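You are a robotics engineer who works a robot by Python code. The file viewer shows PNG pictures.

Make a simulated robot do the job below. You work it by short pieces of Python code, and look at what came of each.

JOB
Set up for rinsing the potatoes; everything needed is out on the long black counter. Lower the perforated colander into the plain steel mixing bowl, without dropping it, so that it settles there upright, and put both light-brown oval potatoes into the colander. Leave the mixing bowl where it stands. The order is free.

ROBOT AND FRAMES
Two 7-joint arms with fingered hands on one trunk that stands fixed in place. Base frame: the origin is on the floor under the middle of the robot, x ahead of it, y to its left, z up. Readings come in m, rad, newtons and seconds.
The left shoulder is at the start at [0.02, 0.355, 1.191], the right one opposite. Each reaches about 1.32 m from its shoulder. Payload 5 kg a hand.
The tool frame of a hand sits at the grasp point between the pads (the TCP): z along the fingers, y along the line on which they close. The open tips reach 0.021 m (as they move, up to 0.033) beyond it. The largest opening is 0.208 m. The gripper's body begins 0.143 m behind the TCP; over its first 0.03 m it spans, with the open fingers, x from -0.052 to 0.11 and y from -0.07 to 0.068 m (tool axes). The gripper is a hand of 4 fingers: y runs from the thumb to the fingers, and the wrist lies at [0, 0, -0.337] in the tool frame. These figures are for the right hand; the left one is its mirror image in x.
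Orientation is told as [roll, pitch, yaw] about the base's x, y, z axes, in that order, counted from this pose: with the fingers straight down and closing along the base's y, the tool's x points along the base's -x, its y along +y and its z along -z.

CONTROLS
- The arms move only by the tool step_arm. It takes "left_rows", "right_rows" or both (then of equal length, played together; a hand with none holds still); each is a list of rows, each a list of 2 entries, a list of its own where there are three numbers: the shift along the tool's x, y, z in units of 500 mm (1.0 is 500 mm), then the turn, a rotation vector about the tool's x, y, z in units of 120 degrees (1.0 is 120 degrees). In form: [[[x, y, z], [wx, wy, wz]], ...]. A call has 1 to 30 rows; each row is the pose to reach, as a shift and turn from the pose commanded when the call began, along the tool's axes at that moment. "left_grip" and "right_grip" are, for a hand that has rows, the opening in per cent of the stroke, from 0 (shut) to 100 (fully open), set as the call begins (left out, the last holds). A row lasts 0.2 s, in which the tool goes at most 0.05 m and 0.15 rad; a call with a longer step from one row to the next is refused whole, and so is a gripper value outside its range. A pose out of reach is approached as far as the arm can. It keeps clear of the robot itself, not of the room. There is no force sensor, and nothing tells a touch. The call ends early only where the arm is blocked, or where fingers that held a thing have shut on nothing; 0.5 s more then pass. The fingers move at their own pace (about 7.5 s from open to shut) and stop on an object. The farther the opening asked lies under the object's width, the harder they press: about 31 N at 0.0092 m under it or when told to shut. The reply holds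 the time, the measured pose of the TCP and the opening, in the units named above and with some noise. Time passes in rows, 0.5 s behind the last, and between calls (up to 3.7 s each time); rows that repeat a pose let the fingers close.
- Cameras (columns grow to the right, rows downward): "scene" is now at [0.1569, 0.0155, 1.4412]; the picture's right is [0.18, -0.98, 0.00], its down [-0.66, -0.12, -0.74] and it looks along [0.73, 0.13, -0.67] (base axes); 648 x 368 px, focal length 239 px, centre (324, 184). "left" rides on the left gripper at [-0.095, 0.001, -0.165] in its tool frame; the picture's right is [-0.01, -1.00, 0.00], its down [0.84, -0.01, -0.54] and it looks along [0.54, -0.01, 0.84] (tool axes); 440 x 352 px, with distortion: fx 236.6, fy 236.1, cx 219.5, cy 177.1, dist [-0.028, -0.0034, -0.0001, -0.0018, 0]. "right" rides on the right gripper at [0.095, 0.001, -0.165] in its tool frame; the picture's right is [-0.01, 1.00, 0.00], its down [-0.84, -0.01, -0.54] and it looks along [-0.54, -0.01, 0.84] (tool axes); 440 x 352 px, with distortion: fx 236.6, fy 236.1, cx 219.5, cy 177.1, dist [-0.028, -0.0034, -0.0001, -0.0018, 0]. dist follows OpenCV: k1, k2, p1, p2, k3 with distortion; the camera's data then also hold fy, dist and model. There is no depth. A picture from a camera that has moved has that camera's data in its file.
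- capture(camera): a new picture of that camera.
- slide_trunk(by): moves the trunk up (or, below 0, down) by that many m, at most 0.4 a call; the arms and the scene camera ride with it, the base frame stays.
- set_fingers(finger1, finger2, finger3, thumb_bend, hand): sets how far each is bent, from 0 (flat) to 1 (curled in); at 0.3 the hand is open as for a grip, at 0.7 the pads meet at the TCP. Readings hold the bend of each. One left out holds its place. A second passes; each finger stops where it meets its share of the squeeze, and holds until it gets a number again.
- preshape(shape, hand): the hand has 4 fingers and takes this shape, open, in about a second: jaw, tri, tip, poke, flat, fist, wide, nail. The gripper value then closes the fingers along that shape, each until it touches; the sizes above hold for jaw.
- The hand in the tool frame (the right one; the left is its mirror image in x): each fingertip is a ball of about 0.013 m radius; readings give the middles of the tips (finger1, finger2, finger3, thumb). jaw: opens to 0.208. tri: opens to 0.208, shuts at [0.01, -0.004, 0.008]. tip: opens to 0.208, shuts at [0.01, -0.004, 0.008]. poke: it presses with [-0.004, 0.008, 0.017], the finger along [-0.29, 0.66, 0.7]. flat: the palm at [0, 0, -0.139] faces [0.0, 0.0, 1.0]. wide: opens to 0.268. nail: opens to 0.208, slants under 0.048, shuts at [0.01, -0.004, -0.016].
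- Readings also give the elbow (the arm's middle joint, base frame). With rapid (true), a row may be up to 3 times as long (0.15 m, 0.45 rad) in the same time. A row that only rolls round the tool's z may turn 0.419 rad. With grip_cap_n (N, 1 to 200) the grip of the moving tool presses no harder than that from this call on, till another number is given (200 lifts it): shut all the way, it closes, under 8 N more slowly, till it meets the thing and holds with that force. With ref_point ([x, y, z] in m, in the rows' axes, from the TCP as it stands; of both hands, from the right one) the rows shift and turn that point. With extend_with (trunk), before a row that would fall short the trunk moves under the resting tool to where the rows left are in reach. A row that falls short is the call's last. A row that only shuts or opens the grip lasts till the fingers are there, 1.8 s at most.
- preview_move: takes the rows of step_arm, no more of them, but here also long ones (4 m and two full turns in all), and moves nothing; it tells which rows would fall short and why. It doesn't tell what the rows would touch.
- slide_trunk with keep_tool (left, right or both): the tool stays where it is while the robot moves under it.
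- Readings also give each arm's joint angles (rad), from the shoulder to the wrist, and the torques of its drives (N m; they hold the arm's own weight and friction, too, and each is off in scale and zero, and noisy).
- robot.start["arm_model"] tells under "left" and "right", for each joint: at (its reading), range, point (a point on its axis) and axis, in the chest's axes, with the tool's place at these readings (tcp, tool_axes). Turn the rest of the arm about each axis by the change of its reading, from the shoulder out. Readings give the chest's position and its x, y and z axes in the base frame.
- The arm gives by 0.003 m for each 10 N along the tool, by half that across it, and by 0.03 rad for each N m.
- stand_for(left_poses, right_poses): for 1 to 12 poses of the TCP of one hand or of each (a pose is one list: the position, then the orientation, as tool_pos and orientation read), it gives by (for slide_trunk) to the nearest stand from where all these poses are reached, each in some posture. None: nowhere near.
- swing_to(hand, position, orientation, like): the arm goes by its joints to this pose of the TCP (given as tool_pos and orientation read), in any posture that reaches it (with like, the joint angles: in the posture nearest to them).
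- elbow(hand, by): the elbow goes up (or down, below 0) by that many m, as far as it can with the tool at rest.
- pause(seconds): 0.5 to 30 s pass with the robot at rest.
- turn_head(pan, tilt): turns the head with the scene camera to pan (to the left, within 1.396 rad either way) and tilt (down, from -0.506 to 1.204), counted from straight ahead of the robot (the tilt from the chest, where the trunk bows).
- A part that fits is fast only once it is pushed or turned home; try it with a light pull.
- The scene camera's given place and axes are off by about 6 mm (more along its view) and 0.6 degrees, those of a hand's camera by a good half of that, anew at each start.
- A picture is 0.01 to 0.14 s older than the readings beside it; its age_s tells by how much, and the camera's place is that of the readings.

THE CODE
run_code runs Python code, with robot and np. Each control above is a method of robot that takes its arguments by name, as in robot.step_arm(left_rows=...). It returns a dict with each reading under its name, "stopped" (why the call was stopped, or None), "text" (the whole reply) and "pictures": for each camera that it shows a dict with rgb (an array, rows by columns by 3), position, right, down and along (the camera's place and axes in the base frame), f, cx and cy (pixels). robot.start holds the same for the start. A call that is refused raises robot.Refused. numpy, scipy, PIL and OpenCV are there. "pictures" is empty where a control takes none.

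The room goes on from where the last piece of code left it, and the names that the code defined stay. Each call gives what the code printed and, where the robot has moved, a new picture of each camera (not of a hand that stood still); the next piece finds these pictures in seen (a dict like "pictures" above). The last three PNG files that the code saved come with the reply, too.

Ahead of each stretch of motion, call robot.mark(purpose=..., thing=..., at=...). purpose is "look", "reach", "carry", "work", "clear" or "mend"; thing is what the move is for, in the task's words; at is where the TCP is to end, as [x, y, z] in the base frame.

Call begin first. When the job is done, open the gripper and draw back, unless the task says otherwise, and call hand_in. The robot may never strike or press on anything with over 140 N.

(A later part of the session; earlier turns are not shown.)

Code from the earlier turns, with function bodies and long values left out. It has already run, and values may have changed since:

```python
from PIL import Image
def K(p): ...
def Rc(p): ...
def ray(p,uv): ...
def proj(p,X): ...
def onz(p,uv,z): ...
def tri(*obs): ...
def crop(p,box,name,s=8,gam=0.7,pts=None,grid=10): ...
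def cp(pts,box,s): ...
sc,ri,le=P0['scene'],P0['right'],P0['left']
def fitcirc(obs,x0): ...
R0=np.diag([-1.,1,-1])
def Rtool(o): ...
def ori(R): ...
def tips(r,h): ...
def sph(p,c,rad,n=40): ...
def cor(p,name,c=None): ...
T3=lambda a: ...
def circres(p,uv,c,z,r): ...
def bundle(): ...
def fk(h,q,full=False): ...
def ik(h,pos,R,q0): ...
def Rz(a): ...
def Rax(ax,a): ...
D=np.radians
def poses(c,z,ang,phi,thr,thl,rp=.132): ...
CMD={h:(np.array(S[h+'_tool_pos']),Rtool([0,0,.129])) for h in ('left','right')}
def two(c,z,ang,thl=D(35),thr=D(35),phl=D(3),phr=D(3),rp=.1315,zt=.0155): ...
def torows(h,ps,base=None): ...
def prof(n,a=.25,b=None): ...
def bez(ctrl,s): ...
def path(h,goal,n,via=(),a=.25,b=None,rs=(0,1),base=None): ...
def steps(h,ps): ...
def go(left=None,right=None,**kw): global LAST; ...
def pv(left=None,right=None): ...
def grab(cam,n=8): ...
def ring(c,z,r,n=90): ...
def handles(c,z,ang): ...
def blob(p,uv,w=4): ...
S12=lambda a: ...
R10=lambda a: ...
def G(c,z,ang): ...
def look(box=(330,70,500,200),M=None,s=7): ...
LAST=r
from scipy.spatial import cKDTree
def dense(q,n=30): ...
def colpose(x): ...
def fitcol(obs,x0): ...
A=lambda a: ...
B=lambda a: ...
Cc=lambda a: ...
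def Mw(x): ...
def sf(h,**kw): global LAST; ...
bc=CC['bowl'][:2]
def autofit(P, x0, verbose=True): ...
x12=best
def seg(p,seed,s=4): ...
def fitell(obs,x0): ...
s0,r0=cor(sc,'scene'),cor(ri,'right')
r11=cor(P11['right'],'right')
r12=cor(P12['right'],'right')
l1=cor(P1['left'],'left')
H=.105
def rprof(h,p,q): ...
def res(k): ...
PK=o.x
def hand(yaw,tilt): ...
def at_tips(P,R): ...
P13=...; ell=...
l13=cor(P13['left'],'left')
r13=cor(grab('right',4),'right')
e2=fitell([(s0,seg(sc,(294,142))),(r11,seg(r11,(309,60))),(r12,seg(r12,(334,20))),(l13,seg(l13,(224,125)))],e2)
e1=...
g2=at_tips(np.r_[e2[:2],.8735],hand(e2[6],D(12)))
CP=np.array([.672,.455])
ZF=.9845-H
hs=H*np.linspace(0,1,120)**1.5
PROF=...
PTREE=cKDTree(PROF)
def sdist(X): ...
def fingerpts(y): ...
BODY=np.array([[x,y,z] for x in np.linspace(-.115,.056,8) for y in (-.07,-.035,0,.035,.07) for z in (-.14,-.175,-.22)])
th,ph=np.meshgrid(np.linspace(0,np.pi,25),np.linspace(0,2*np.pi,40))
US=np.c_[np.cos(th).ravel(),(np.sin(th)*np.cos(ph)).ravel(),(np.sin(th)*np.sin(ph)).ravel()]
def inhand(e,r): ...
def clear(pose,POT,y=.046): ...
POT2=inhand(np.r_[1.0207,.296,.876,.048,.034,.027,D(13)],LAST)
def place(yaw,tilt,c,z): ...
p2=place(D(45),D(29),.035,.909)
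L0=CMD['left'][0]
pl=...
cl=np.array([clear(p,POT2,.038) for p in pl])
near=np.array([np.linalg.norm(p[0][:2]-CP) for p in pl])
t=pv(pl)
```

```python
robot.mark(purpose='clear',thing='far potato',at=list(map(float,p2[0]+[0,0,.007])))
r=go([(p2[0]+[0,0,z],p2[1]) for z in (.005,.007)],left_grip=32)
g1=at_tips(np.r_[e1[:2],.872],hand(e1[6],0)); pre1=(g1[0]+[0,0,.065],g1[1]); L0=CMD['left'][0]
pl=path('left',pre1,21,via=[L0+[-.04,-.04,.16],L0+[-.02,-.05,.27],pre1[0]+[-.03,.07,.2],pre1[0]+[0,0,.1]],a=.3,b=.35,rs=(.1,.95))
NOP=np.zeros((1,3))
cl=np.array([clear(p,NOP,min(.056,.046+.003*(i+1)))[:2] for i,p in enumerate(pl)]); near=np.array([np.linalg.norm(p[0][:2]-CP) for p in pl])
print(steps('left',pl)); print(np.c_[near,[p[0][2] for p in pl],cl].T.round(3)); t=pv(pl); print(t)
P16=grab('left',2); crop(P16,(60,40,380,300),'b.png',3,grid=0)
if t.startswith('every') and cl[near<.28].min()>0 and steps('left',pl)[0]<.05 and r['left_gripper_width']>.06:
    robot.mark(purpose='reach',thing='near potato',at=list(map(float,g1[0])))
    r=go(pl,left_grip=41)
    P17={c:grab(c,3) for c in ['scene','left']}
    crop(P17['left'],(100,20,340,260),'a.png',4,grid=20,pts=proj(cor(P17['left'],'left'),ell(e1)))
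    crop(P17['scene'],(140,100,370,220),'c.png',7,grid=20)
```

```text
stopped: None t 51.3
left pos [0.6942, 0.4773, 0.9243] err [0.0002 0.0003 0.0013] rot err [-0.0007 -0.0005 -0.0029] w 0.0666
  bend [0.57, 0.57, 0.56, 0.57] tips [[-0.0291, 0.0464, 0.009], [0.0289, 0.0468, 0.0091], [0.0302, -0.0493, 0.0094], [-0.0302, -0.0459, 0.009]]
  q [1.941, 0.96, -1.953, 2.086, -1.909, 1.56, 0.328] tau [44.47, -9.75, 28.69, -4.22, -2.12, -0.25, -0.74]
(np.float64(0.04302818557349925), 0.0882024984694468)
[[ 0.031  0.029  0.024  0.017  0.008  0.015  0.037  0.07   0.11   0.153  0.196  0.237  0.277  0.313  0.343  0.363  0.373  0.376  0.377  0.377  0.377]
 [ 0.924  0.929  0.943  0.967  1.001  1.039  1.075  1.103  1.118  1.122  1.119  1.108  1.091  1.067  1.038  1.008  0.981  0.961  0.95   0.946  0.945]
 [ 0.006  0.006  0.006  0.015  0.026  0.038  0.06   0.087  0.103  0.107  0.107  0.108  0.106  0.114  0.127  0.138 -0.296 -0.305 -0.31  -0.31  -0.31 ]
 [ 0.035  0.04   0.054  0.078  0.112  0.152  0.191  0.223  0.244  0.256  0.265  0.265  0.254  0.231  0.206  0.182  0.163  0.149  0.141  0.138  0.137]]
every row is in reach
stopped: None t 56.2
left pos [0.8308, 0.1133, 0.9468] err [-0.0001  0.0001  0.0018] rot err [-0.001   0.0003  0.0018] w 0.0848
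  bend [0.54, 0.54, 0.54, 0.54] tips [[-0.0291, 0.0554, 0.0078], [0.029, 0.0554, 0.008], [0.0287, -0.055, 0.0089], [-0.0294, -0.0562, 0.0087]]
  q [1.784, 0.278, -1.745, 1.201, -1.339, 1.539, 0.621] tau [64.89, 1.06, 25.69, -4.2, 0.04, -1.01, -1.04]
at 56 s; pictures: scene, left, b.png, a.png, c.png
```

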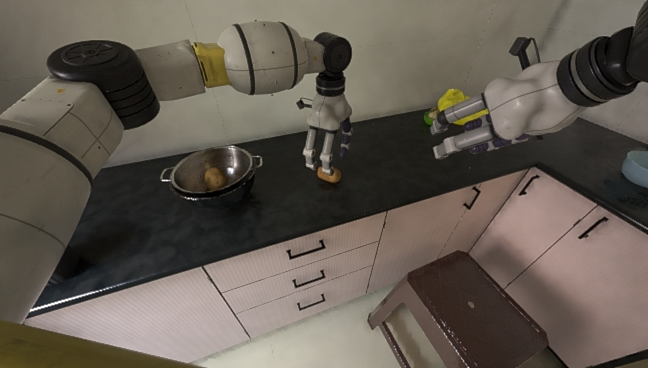

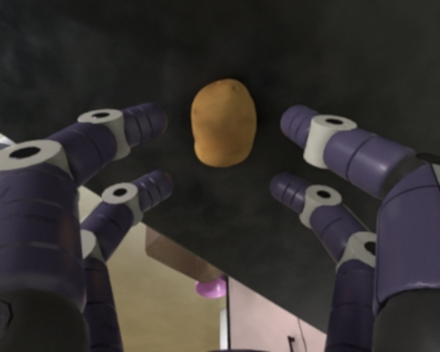

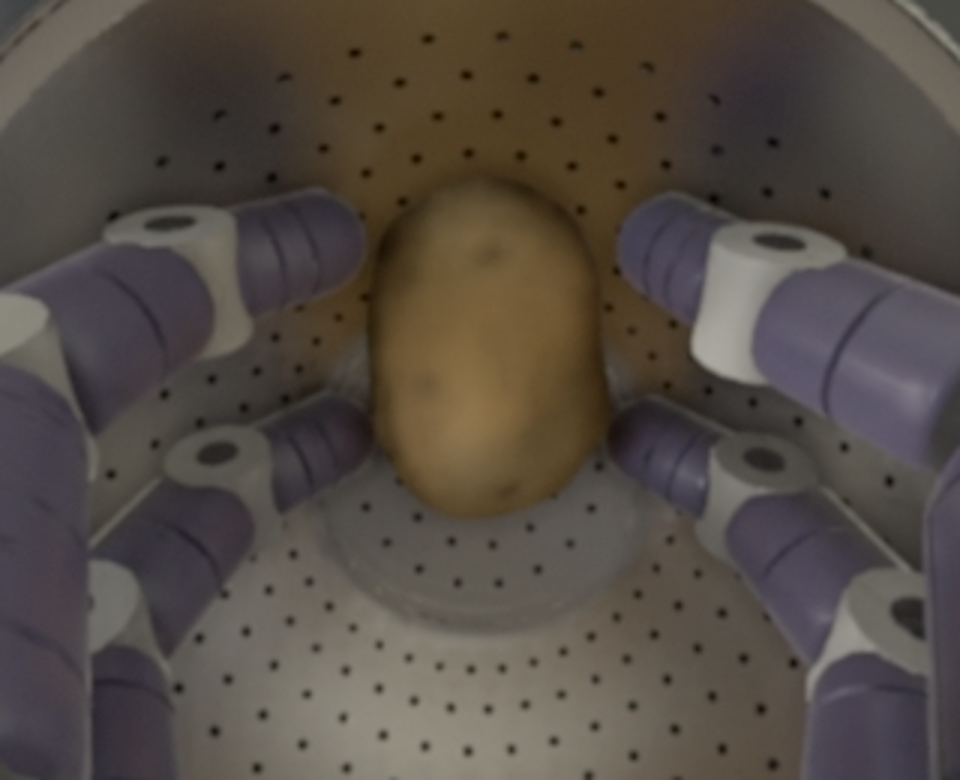

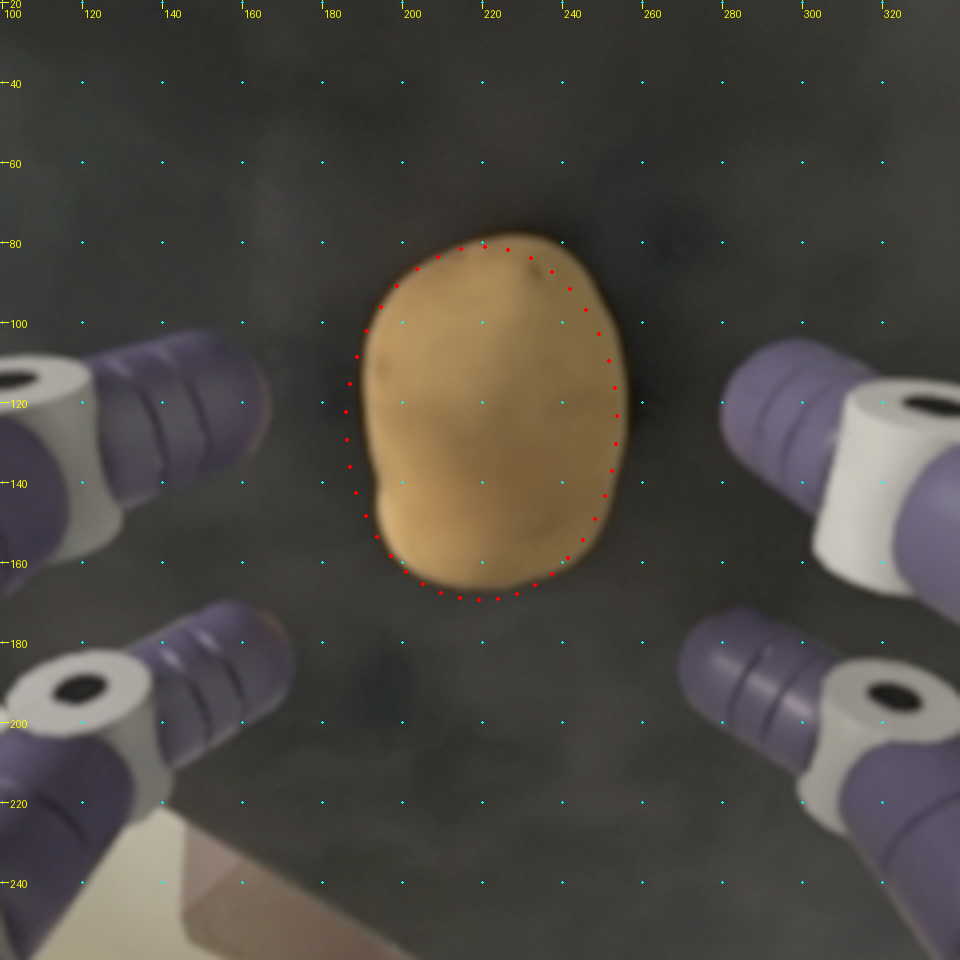

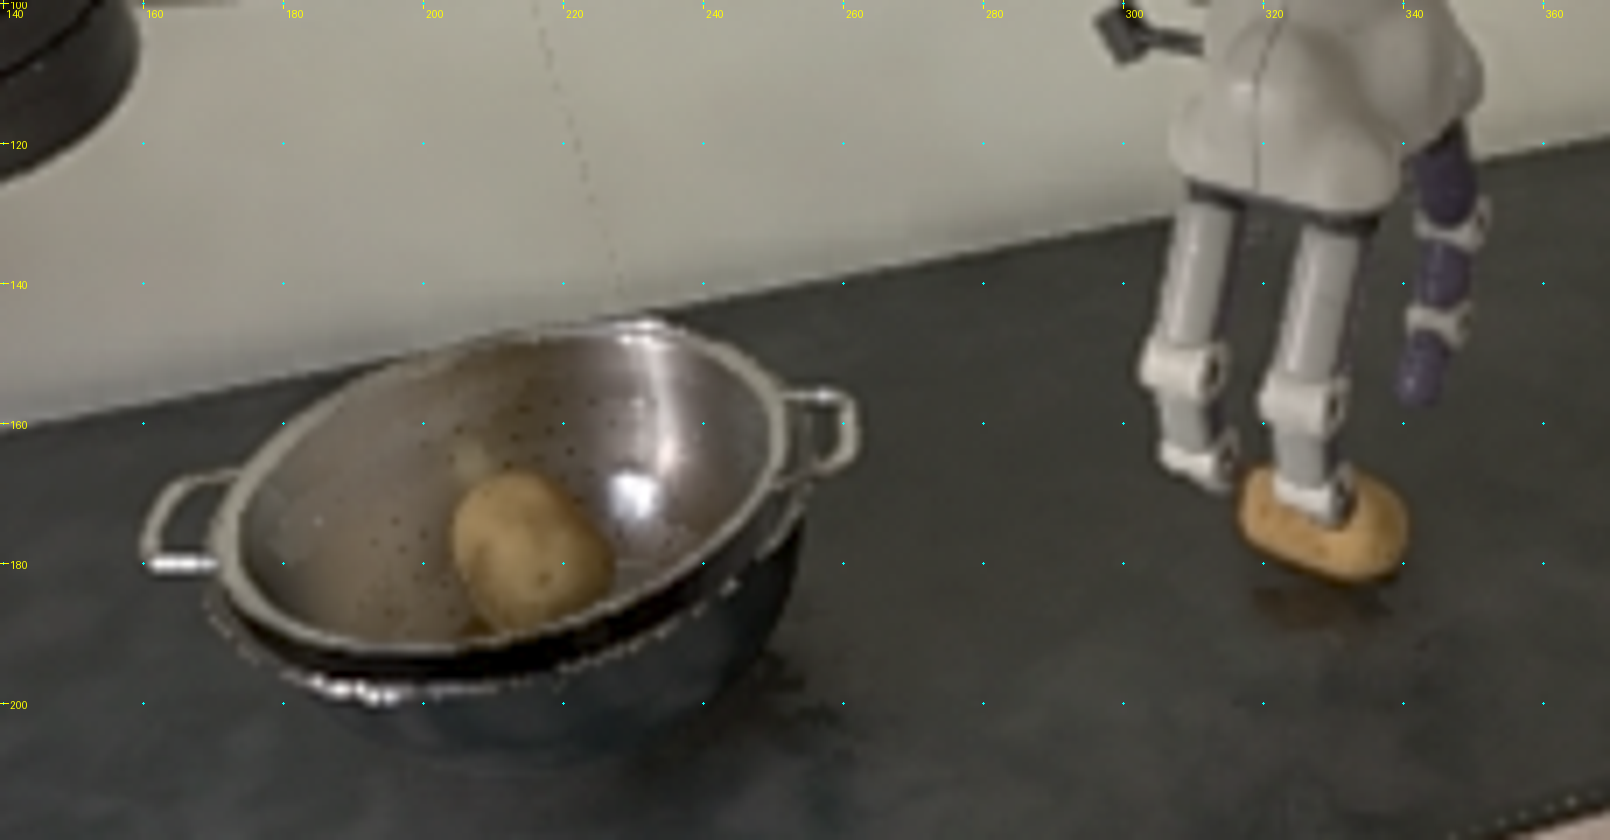

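```python
l17=cor(P17['left'],'left')
e1=fitell([(s0,seg(sc,(329,173))),(r0,seg(ri,(323,162))),(l1,seg(l1,(200,333))),(r13,seg(r13,(107,66))),(l13,seg(l13,(305,292))),(l17,seg(l17,(223,122))),(l17,seg(l17,(223,122)))],e1)
g1=at_tips(np.r_[e1[:2],.872],hand(e1[6],0))
pl=path('left',g1,7,a=.35,b=.55); t=pv(pl); print(t)
if t.startswith('every'):
    robot.mark(purpose='reach',thing='near potato',at=list(map(float,g1[0])))
    r=go(pl,left_grip=38)
    r=go([CMD['left']],left_grip=0,grip_cap_n=12)
    P18={c:grab(c,2) for c in ['scene','left']}
    P18={c:grab(c,3) for c in ['scene','left']}
    crop(P18['left'],(100,50,340,260),'a.png',4,grid=20,pts=proj(cor(P18['left'],'left'),ell(e1)))
    l16=cor(P16,'left'); s18=cor(P18['scene'],'scene')
    o16=cp([(480,178),(540,195),(585,245),(602,330),(610,410),(585,470),(540,507),(470,518),(415,490),(380,430),(370,340),(380,250),(420,198)],(60,40),3)
    o18=cp([(515,472),(555,490),(595,535),(613,572),(478,606),(455,555),(458,505),(482,480)],(140,100),7)
    ea=fitell([(l16,o16),(s18,o18)],[.697,.48,.915,.046,.034,.03,D(45)])
    crop(P18['scene'],(140,100,370,220),'c.png',7,grid=20,pts=proj(s18,np.vstack([Mw(x12),ell(ea),ring(bc,.970,.1275,60)])))
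```

```text
rms 1.0 [0.8331 0.1146 0.8742] [0.0488 0.0351 0.0276] 72.47522464722992
every row is in reach
stopped: None t 57.8
left pos [0.8332, 0.1149, 0.8813] err [0.0001 0.0003 0.0013] rot err [ 0.0047  0.0048 -0.0019] w 0.0776
  bend [0.55, 0.55, 0.55, 0.55] tips [[-0.0288, 0.0513, 0.0088], [0.0281, 0.0527, 0.0085], [0.0289, -0.052, 0.0088], [-0.0293, -0.0519, 0.0091]]
  q [1.717, 0.278, -1.768, 1.206, -1.381, 1.482, 0.599] tau [65.81, -0.97, 27.39, -1.78, 0.22, -0.88, -1.12]
stopped: None t 59.5
left pos [0.8333, 0.1151, 0.8811] err [0.0002 0.0005 0.0011] rot err [ 0.0047  0.0048 -0.0019] w 0.0494
  bend [0.6, 0.6, 0.6, 0.61] tips [[-0.0296, 0.0385, 0.0077], [0.0285, 0.0388, 0.0079], [0.0293, -0.0391, 0.0078], [-0.0295, -0.0351, 0.0083]]
  q [1.719, 0.279, -1.768, 1.21, -1.382, 1.48, 0.6] tau [66.91, 1.94, 28.0, -4.58, 0.35, -0.92, -0.98]
rms 1.03 [0.6986 0.4801 0.9132] [0.048  0.0344 0.0319] 50.014931177732166
at 60 s; pictures: scene, left, a.png, c.png
```

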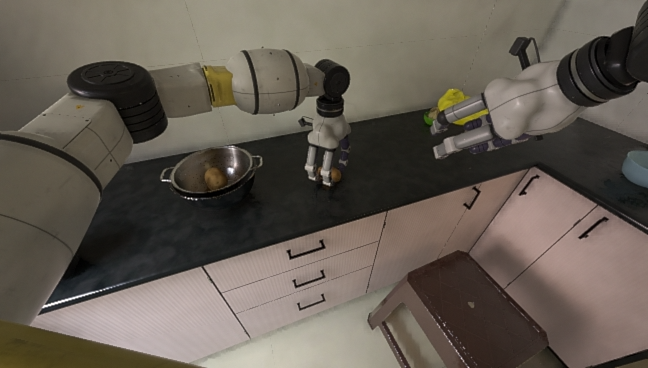

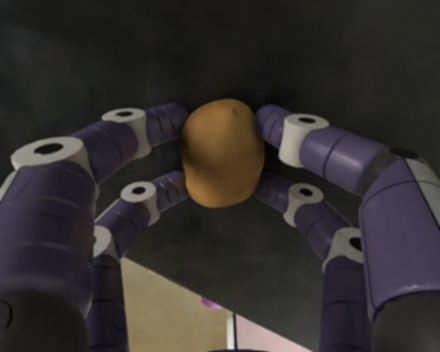

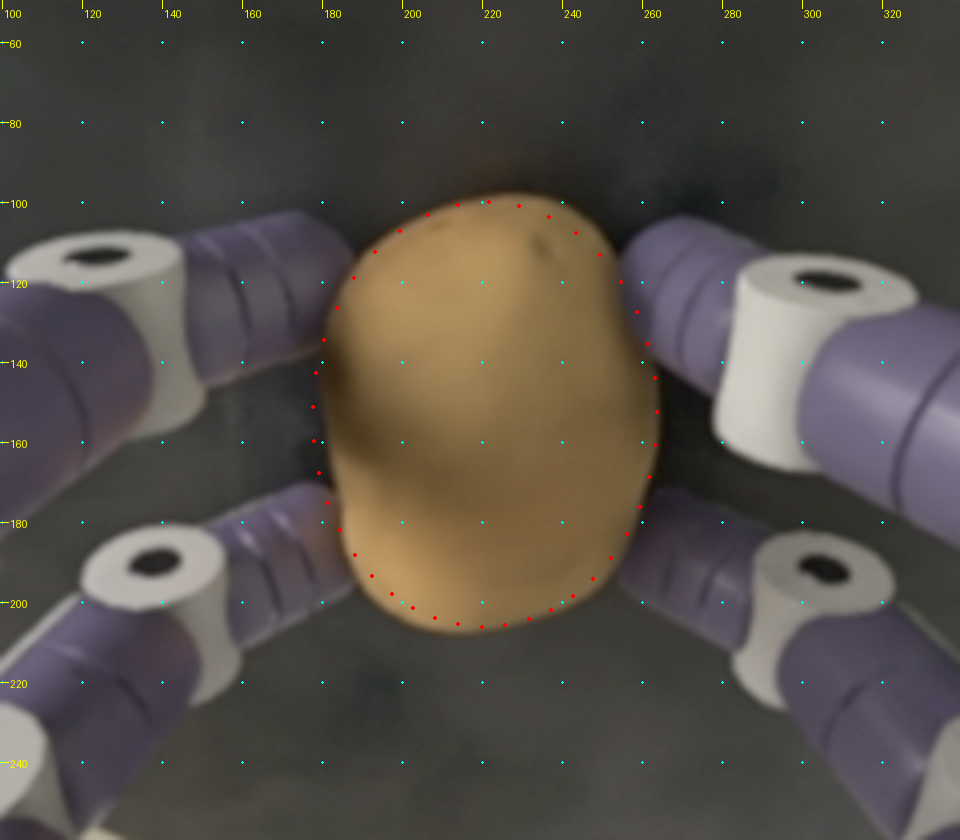

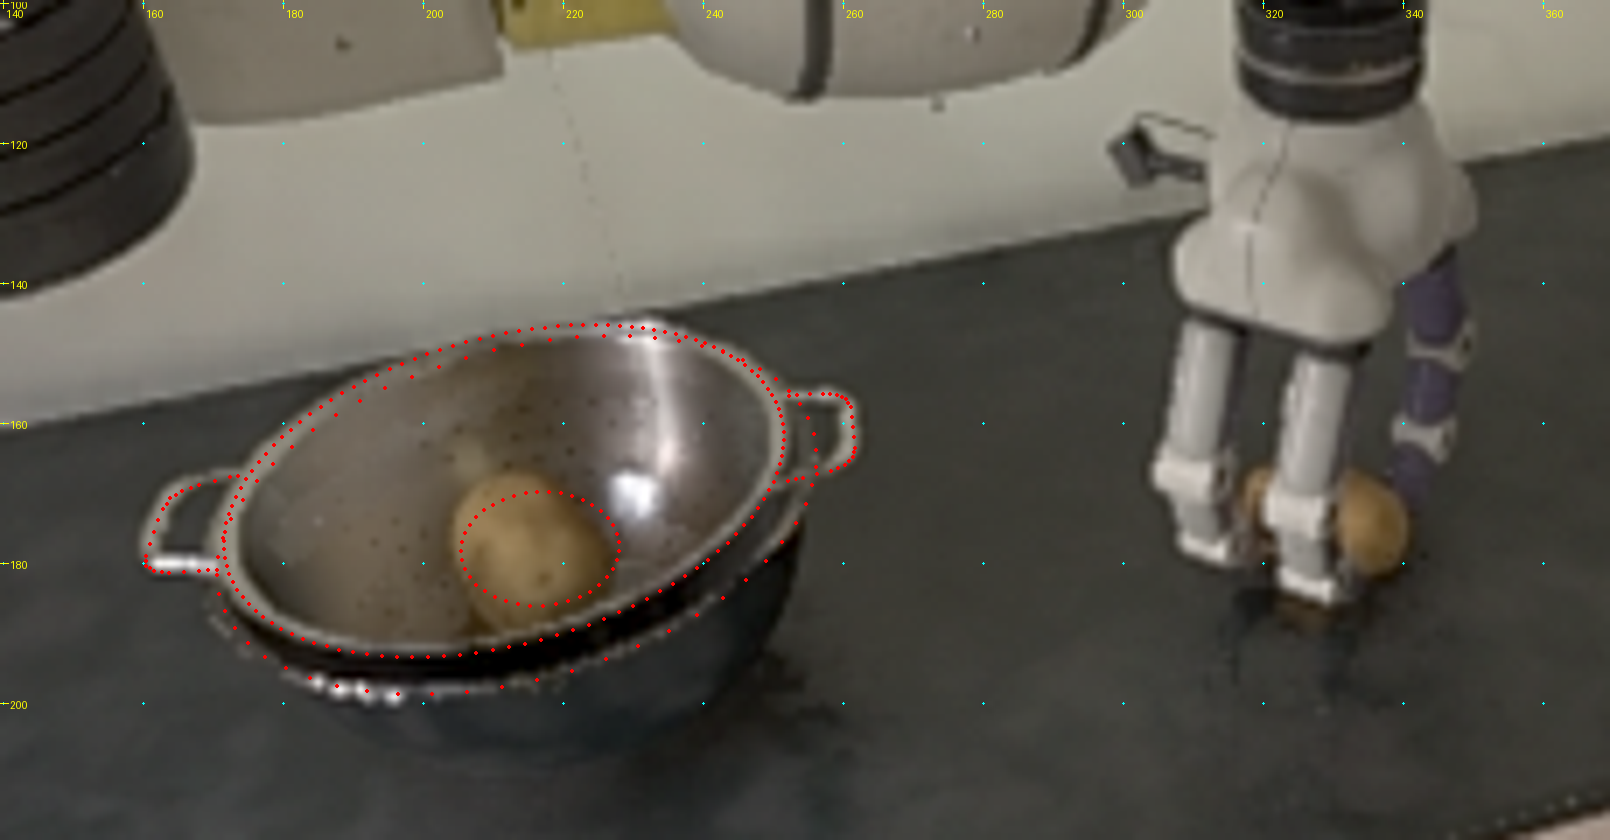

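```python
from scipy.optimize import minimize
CP=np.array([.6735,.457]); H=.101; ZF=.985-H
def rprof(h,p,q): return .057+(.1125-.057)*(1-(1-np.clip(h/H,0,1))**p)**(1/q)
hs=H*np.linspace(0,1,400)**1.5
PROF=np.vstack([np.c_[np.linspace(0,.057,200),np.zeros(200)],np.c_[rprof(hs,*PK),hs],np.c_[np.linspace(.1125,.152,80),np.full(80,H)]]); PTREE=cKDTree(PROF)
SQ=np.sign(US)*np.abs(US)**.9
Ra=Rz(D(47))@Rax([0,1,0],-D(14)); ca=np.array([.698,.480,.915]); axa=np.array([.047,.033,.027]); TA=cKDTree((SQ*axa)@Ra.T+ca)
def adist(X):
    d,_=TA.query(X); return np.where((np.abs((X-ca)@Ra/axa)**(2/.9)).sum(1)<1,-d,d)
Rl=Rtool(LAST['left_orientation']); POT1=((SQ*[.047,.034,.027])@Rz(e1[6]).T+np.r_[e1[:2],.876]-np.array(LAST['left_tool_pos']))@Rl
FP,FR=fingerpts(.047)
def pz(v): return at_tips([CP[0]+v[0],CP[1]+v[1],v[2]],Rz(v[3])@Rax([0,1,0],-v[4])@Rax([1,0,0],v[5])@R0)
def cl2(pose):
    p,R=pose; F=FP@R.T+p; Q=POT1@R.T+p
    return np.array([(sdist(F)-FR).min(),(adist(F)-FR).min(),sdist(BODY@R.T+p).min(),sdist(Q).min(),adist(Q).min()])
need=np.array([.003,.001,.012,0,0])
def lowest(w):
    lo,hi=.9,1.0
    for i in range(9):
        z=(lo+hi)/2
        if (cl2(pz([w[0],w[1],z,*w[2:]]))>=need).all(): hi=z
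        else: lo=z
    return hi
import time; t0=time.time(); out=[]
for yaw in (20,47,75,100):
    for tilt in (-15,-25,-33):
        best=None
        for c in (.03,.04,.045,.05,.055):
            for lat in (-.012,0,.012):
                d=Rz(D(yaw))[:2,:2]@[-c,lat]; z=lowest([*d,D(yaw),D(tilt),0])
                if best is None or z<best[0]: best=(z,c,lat,d)
        z,c,lat,d=best; print(yaw,tilt,round(z,4),c,lat,cl2(pz([*d,z,D(yaw),D(tilt),0])))
print(time.time()-t0)
```

```text
20 -15 0.9457 0.045 0 [0.0044 0.016  0.0739 0.0129 0.0008]
20 -25 0.9445 0.05 0 [0.003  0.0181 0.0451 0.0113 0.0014]
20 -33 0.9445 0.05 0 [0.0058 0.0184 0.021  0.0143 0.0009]
47 -15 0.9445 0.045 0 [0.0039 0.0202 0.0727 0.0125 0.001 ]
47 -25 0.9445 0.05 0 [0.003  0.0222 0.0451 0.0113 0.0018]
47 -33 0.943 0.05 0 [0.0053 0.0217 0.0195 0.0138 0.0006]
75 -15 0.9467 0.045 0 [0.0047 0.0125 0.0749 0.0133 0.0006]
75 -25 0.9451 0.05 0 [0.0032 0.0142 0.0456 0.0115 0.0006]
75 -33 0.9465 0.05 0 [0.0064 0.0148 0.023  0.015  0.0005]
100 -15 0.9506 0.045 0 [0.0061 0.0044 0.0788 0.0147 0.0011]
100 -25 0.9502 0.05 0 [0.0049 0.0066 0.0507 0.0133 0.0003]
100 -33 0.9486 0.055 0 [0.003  0.0093 0.0251 0.011  0.0017]
4.923637628555298
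at 60 s; pictures: none, as the robot has not moved
```

```python
yaw=D(50); d=Rz(yaw)[:2,:2]@[-.049,0]; p1=pz([*d,.9425,yaw,D(-25),0]); print(cl2(p1))
L0=CMD['left'][0]
pl=path('left',p1,23,via=[L0+[0,0,.2],L0+[-.04,.09,.24],p1[0]+[.01,-.01,.24],p1[0]+[.02,.025,.13]],a=.25,b=.5,rs=(.05,.92))
cl=np.array([cl2(p) for p in pl]); near=np.array([np.linalg.norm(p[0][:2]-CP) for p in pl])
print(steps('left',pl)); print(np.c_[near,[p[0][2] for p in pl],cl].T.round(3)); t=pv(pl); print(t)
if t.startswith('every') and cl[near<.25].min()>-.002 and steps('left',pl)[0]<.05:
    robot.mark(purpose='carry',thing='near potato',at=list(map(float,p1[0])))
    r=go(pl)
    P19={c:grab(c,3) for c in ['scene','left']}
    M=np.vstack([Mw(x12),ring(CP,ZF,.057,40)])
    crop(P19['left'],(0,0,440,352),'a.png',3,grid=20,pts=proj(cor(P19['left'],'left'),M))
    crop(P19['scene'],(130,90,290,220),'c.png',7,grid=20)
```

```text
[ 0.0031  0.0201  0.043   0.0115 -0.002 ]
(np.float64(0.043443048232335545), 0.06975650034616475)
[[ 0.378  0.378  0.377  0.374  0.366  0.349  0.323  0.289  0.252  0.211  0.169  0.126  0.086  0.055  0.039  0.036  0.037  0.039  0.042  0.044  0.045
   0.046  0.046]
 [ 0.881  0.888  0.906  0.934  0.972  1.011  1.046  1.074  1.094  1.109  1.117  1.117  1.107  1.086  1.056  1.026  1.     0.98   0.966  0.957  0.952
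   0.95   0.95 ]
 [-0.323 -0.322 -0.321 -0.309 -0.287  0.127  0.115  0.102  0.095  0.098  0.104  0.101  0.091  0.074  0.058  0.041  0.023  0.016  0.011  0.007  0.004
   0.003  0.003]
 [ 0.267  0.268  0.271  0.275  0.276  0.272  0.26   0.244  0.225  0.206  0.187  0.168  0.147  0.122  0.094  0.069  0.048  0.033  0.025  0.022  0.02
   0.02   0.02 ]
 [ 0.102  0.104  0.112  0.128  0.15   0.174  0.196  0.215  0.228  0.235  0.235  0.227  0.211  0.184  0.151  0.119  0.093  0.073  0.059  0.05   0.045
   0.043  0.043]
 [-0.292 -0.289 -0.283 -0.272 -0.258 -0.224  0.138  0.121  0.107  0.099  0.097  0.097  0.091  0.083  0.067  0.048  0.033  0.026  0.02   0.015  0.013
   0.012  0.012]
 [ 0.312  0.311  0.309  0.307  0.302  0.294  0.281  0.264  0.244  0.222  0.2    0.176  0.149  0.119  0.087  0.057  0.034  0.018  0.008  0.003  0.001
  -0.002 -0.002]]
every row is in reach
stopped: None t 64.4
left pos [0.6426, 0.4223, 0.9504] err [-0.0016  0.0002  0.0006] rot err [-0.0001 -0.0022 -0.0008] w 0.0494
  bend [0.6, 0.6, 0.6, 0.61] tips [[-0.0296, 0.0385, 0.0077], [0.0285, 0.0388, 0.0079], [0.0293, -0.0391, 0.0078], [-0.0295, -0.0351, 0.0083]]
  q [1.672, 1.0, -1.581, 1.593, -1.08, 1.679, -0.065] tau [46.93, -4.55, 31.36, 1.67, 2.52, -0.86, -0.72]
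at 64 s; pictures: scene, left, a.png, c.png
```

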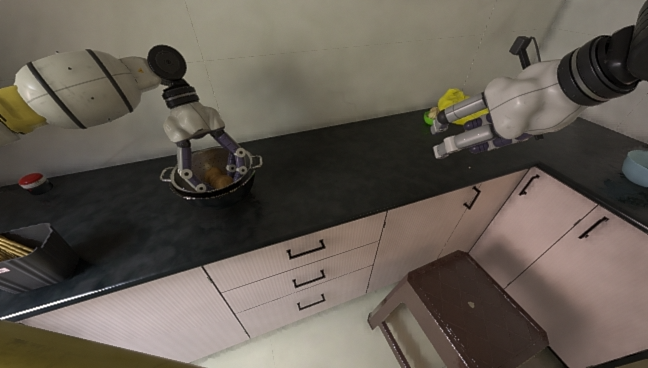

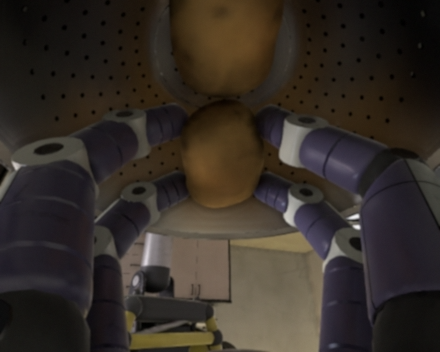

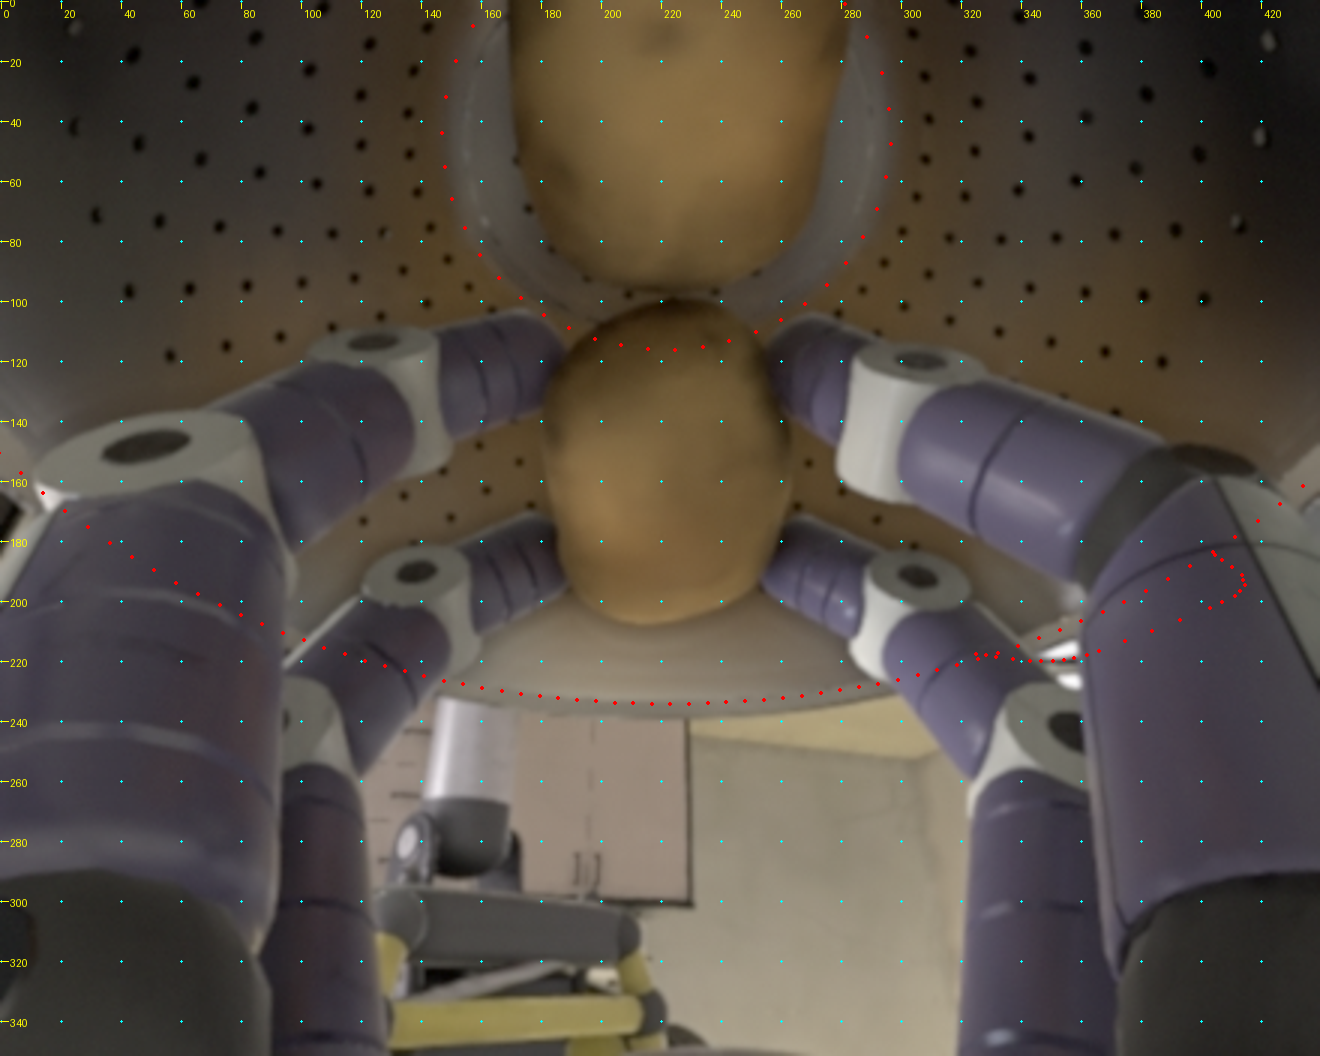

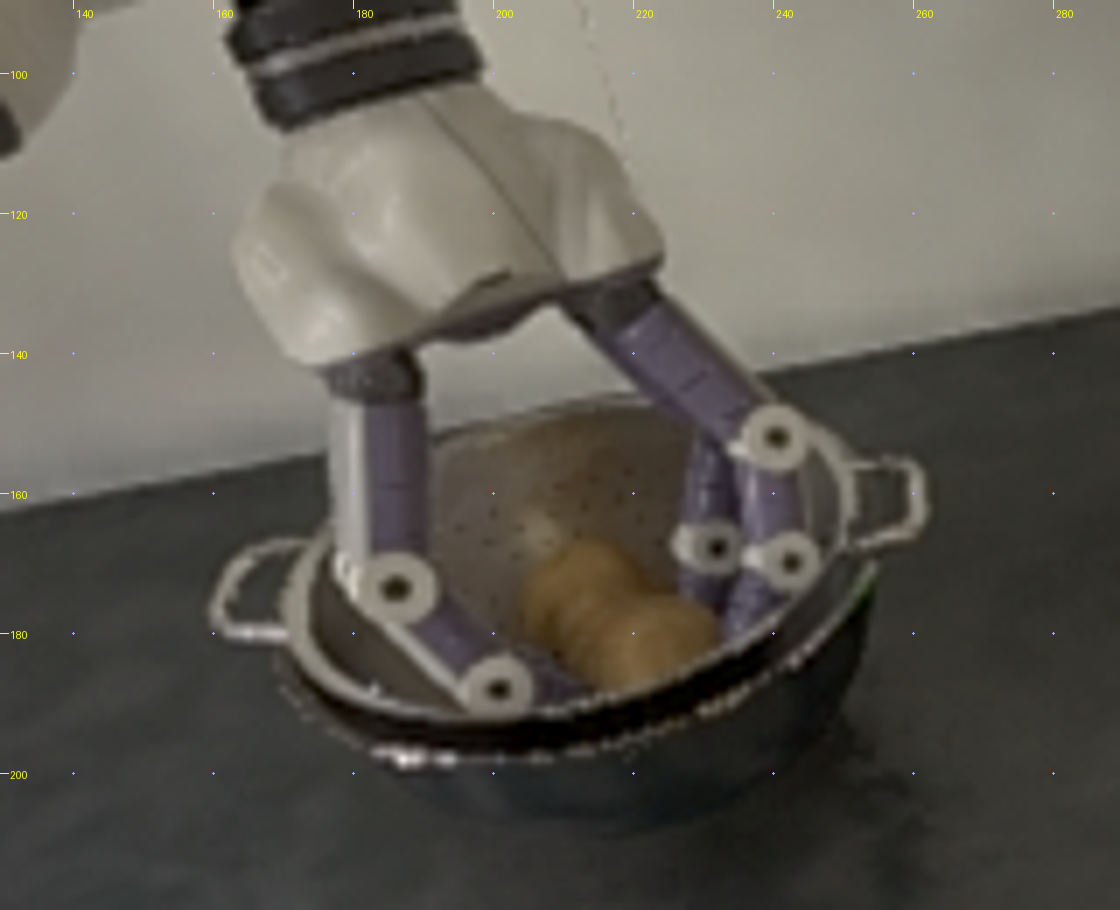

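```python
r=go([(p1[0]+[.0005,.0005,z],p1[1]) for z in (-.003,-.0045)])
robot.mark(purpose='clear',thing='near potato',at=list(map(float,CMD['left'][0])))
r=go([CMD['left']],left_grip=32)
P20={c:grab(c,2) for c in ['scene','left']}
P20={c:grab(c,3) for c in ['scene','left']}
crop(P20['left'],(0,0,440,352),'a.png',3,grid=20,pts=proj(cor(P20['left'],'left'),M))
crop(P20['scene'],(130,90,290,220),'c.png',7,grid=20)
```

```text
stopped: None t 65.0
left pos [0.6435, 0.4221, 0.9462] err [-0.0012 -0.0005  0.0009] rot err [-0.0001 -0.0022 -0.0008] w 0.0495
  bend [0.6, 0.6, 0.6, 0.61] tips [[-0.0296, 0.0385, 0.0077], [0.0285, 0.0388, 0.0079], [0.0293, -0.0391, 0.0078], [-0.0295, -0.0351, 0.0083]]
  q [1.665, 1.0, -1.581, 1.592, -1.082, 1.676, -0.068] tau [50.18, -2.59, 30.23, -2.27, 1.94, -0.97, -0.73]
stopped: None t 66.0
left pos [0.6436, 0.4226, 0.9464] err [-0.0011  0.      0.0011] rot err [-0.0013 -0.0036  0.    ] w 0.0671
  bend [0.57, 0.57, 0.57, 0.57] tips [[-0.0289, 0.046, 0.0076], [0.0288, 0.0457, 0.0078], [0.0285, -0.0456, 0.0076], [-0.0299, -0.0464, 0.0076]]
  q [1.667, 1.0, -1.581, 1.592, -1.082, 1.674, -0.068] tau [47.94, -3.1, 29.36, -0.98, 2.39, -1.01, -0.82]
at 66 s; pictures: scene, left, a.png, c.png
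```

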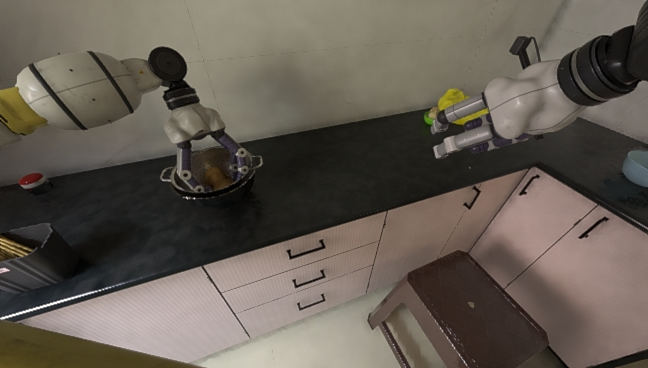

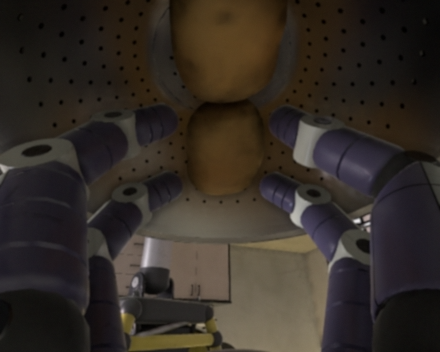

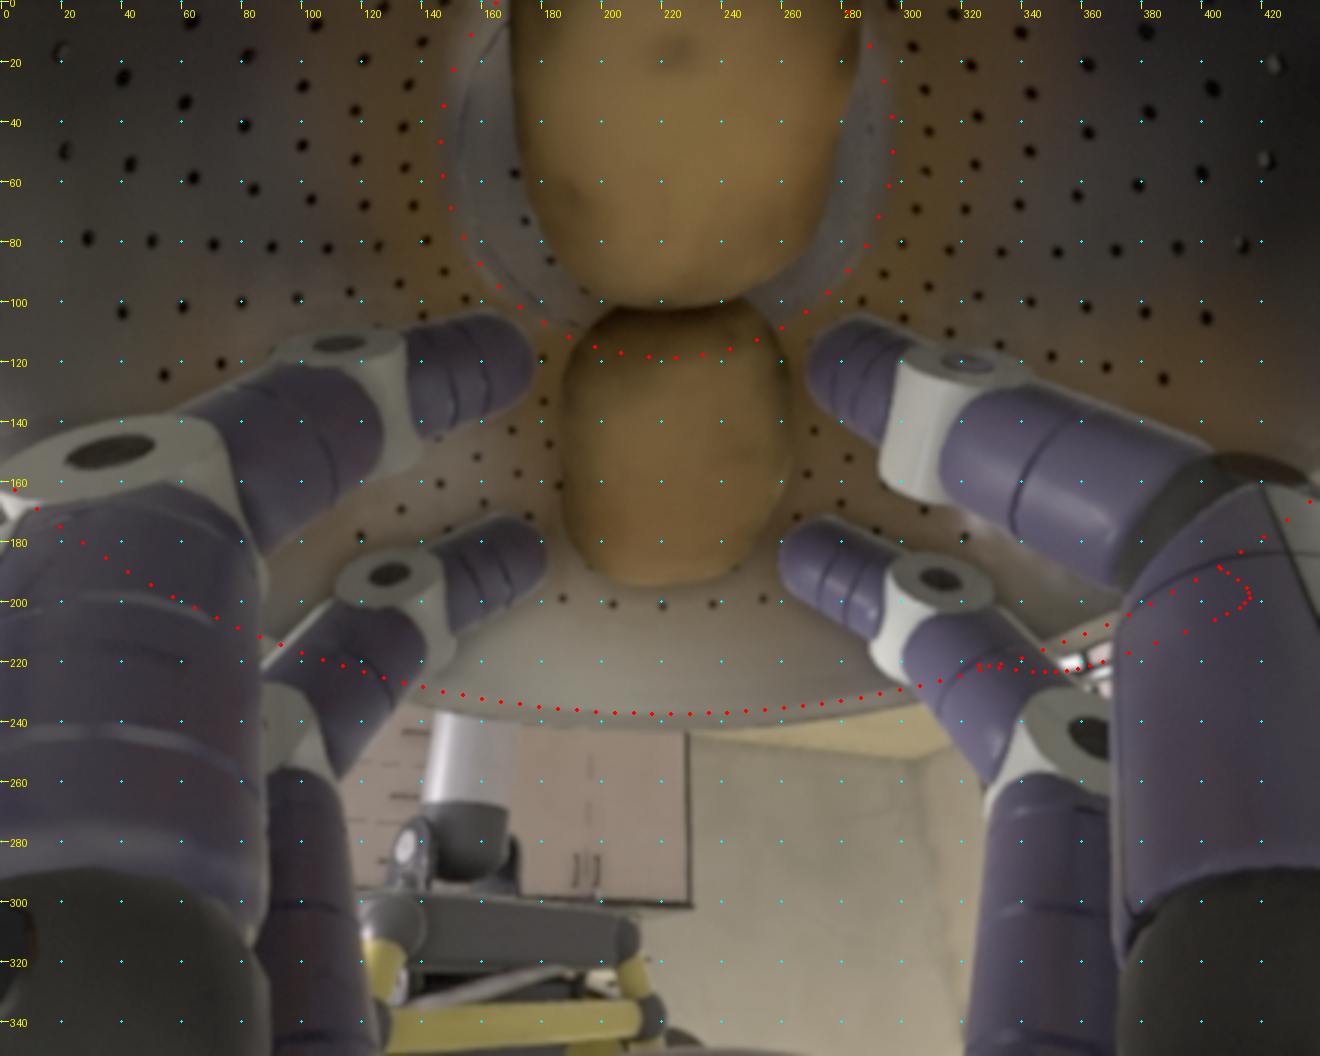

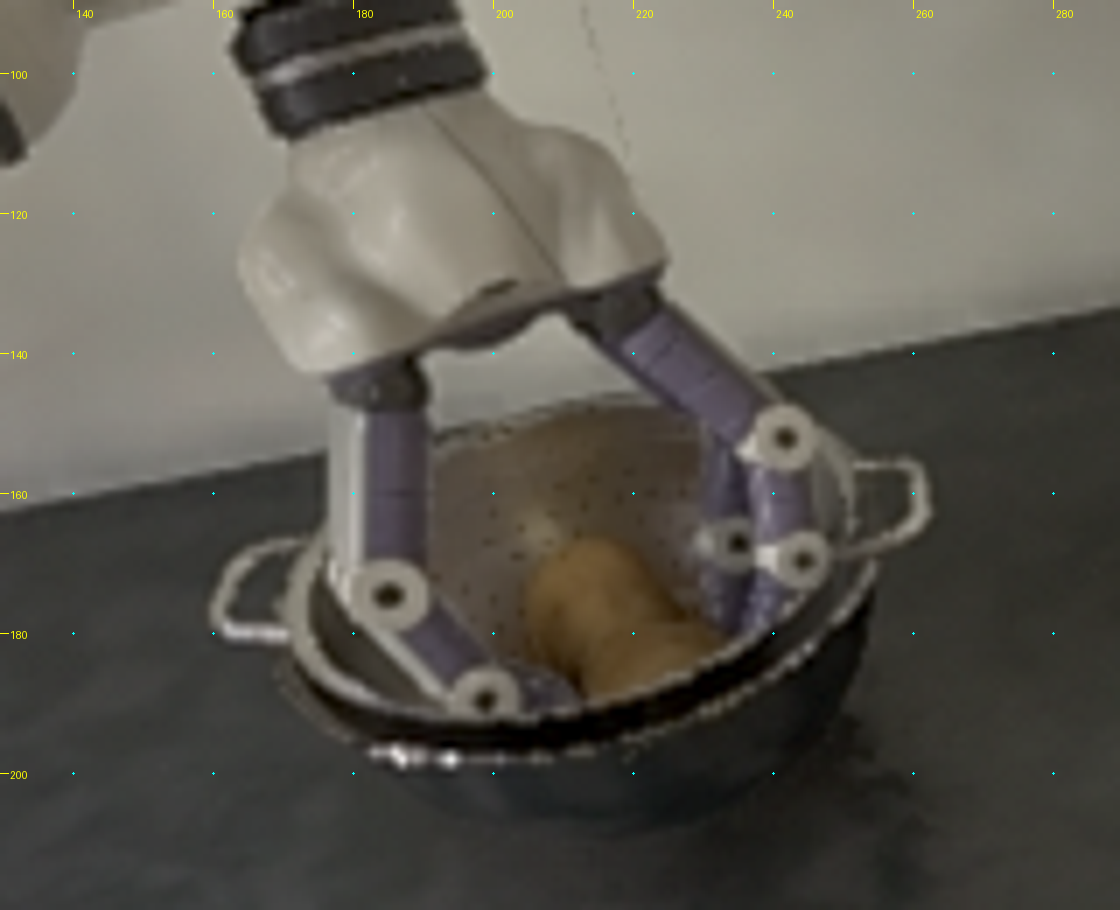

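```python
L0=CMD['left'][0]; end=(np.array([.63,.47,1.2]),hand(D(50),D(5)))
pl=path('left',end,13,via=[L0+[.03,.036,.11]],a=.3,b=.4,rs=(.2,1))
print(steps('left',pl),np.array([cl2(p)[:3] for p in pl]).min(0)); t=pv(pl); print(t)
if t.startswith('every'):
    robot.mark(purpose='clear',thing='near potato',at=list(map(float,end[0])))
    r=go(pl)
    PF={c:grab(c,4) for c in ['scene','left','right']}
    xf=autofit(PF,x12+[.002,.002,0,0,0,0])[0]
    M=np.vstack([Mw(xf),ring(bc,.970,.1275,60)])
    crop(PF['left'],(100,0,380,220),'a.png',4,grid=0)
    crop(PF['scene'],(140,125,280,220),'c.png',9,grid=20,pts=proj(cor(PF['scene'],'scene'),M))
    Image.fromarray(np.vstack([sc['rgb'],PF['scene']['rgb']])).resize((1296,1472),Image.LANCZOS).save('b.png')
```

```text
(np.float64(0.031181631424616874), 0.1129671016633562) [0.0031 0.0184 0.04  ]
every row is in reach
stopped: None t 69.0
left pos [0.6307, 0.4698, 1.2023] err [ 0.0007 -0.0002  0.0023] rot err [-0.0006 -0.0034 -0.0009] w 0.0668
  bend [0.57, 0.57, 0.57, 0.57] tips [[-0.0289, 0.046, 0.0076], [0.0288, 0.0457, 0.0078], [0.0285, -0.0456, 0.0076], [-0.0299, -0.0464, 0.0076]]
  q [2.234, 0.953, -1.749, 1.737, -1.222, 1.871, 0.091] tau [42.33, -18.07, 26.85, -7.15, -0.23, -0.92, -0.81]
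-488.6 [0.6745 0.4575 0.9829] [  1.349    0.392  113.1546]
at 69 s; pictures: scene, left, a.png, c.png, b.png
```

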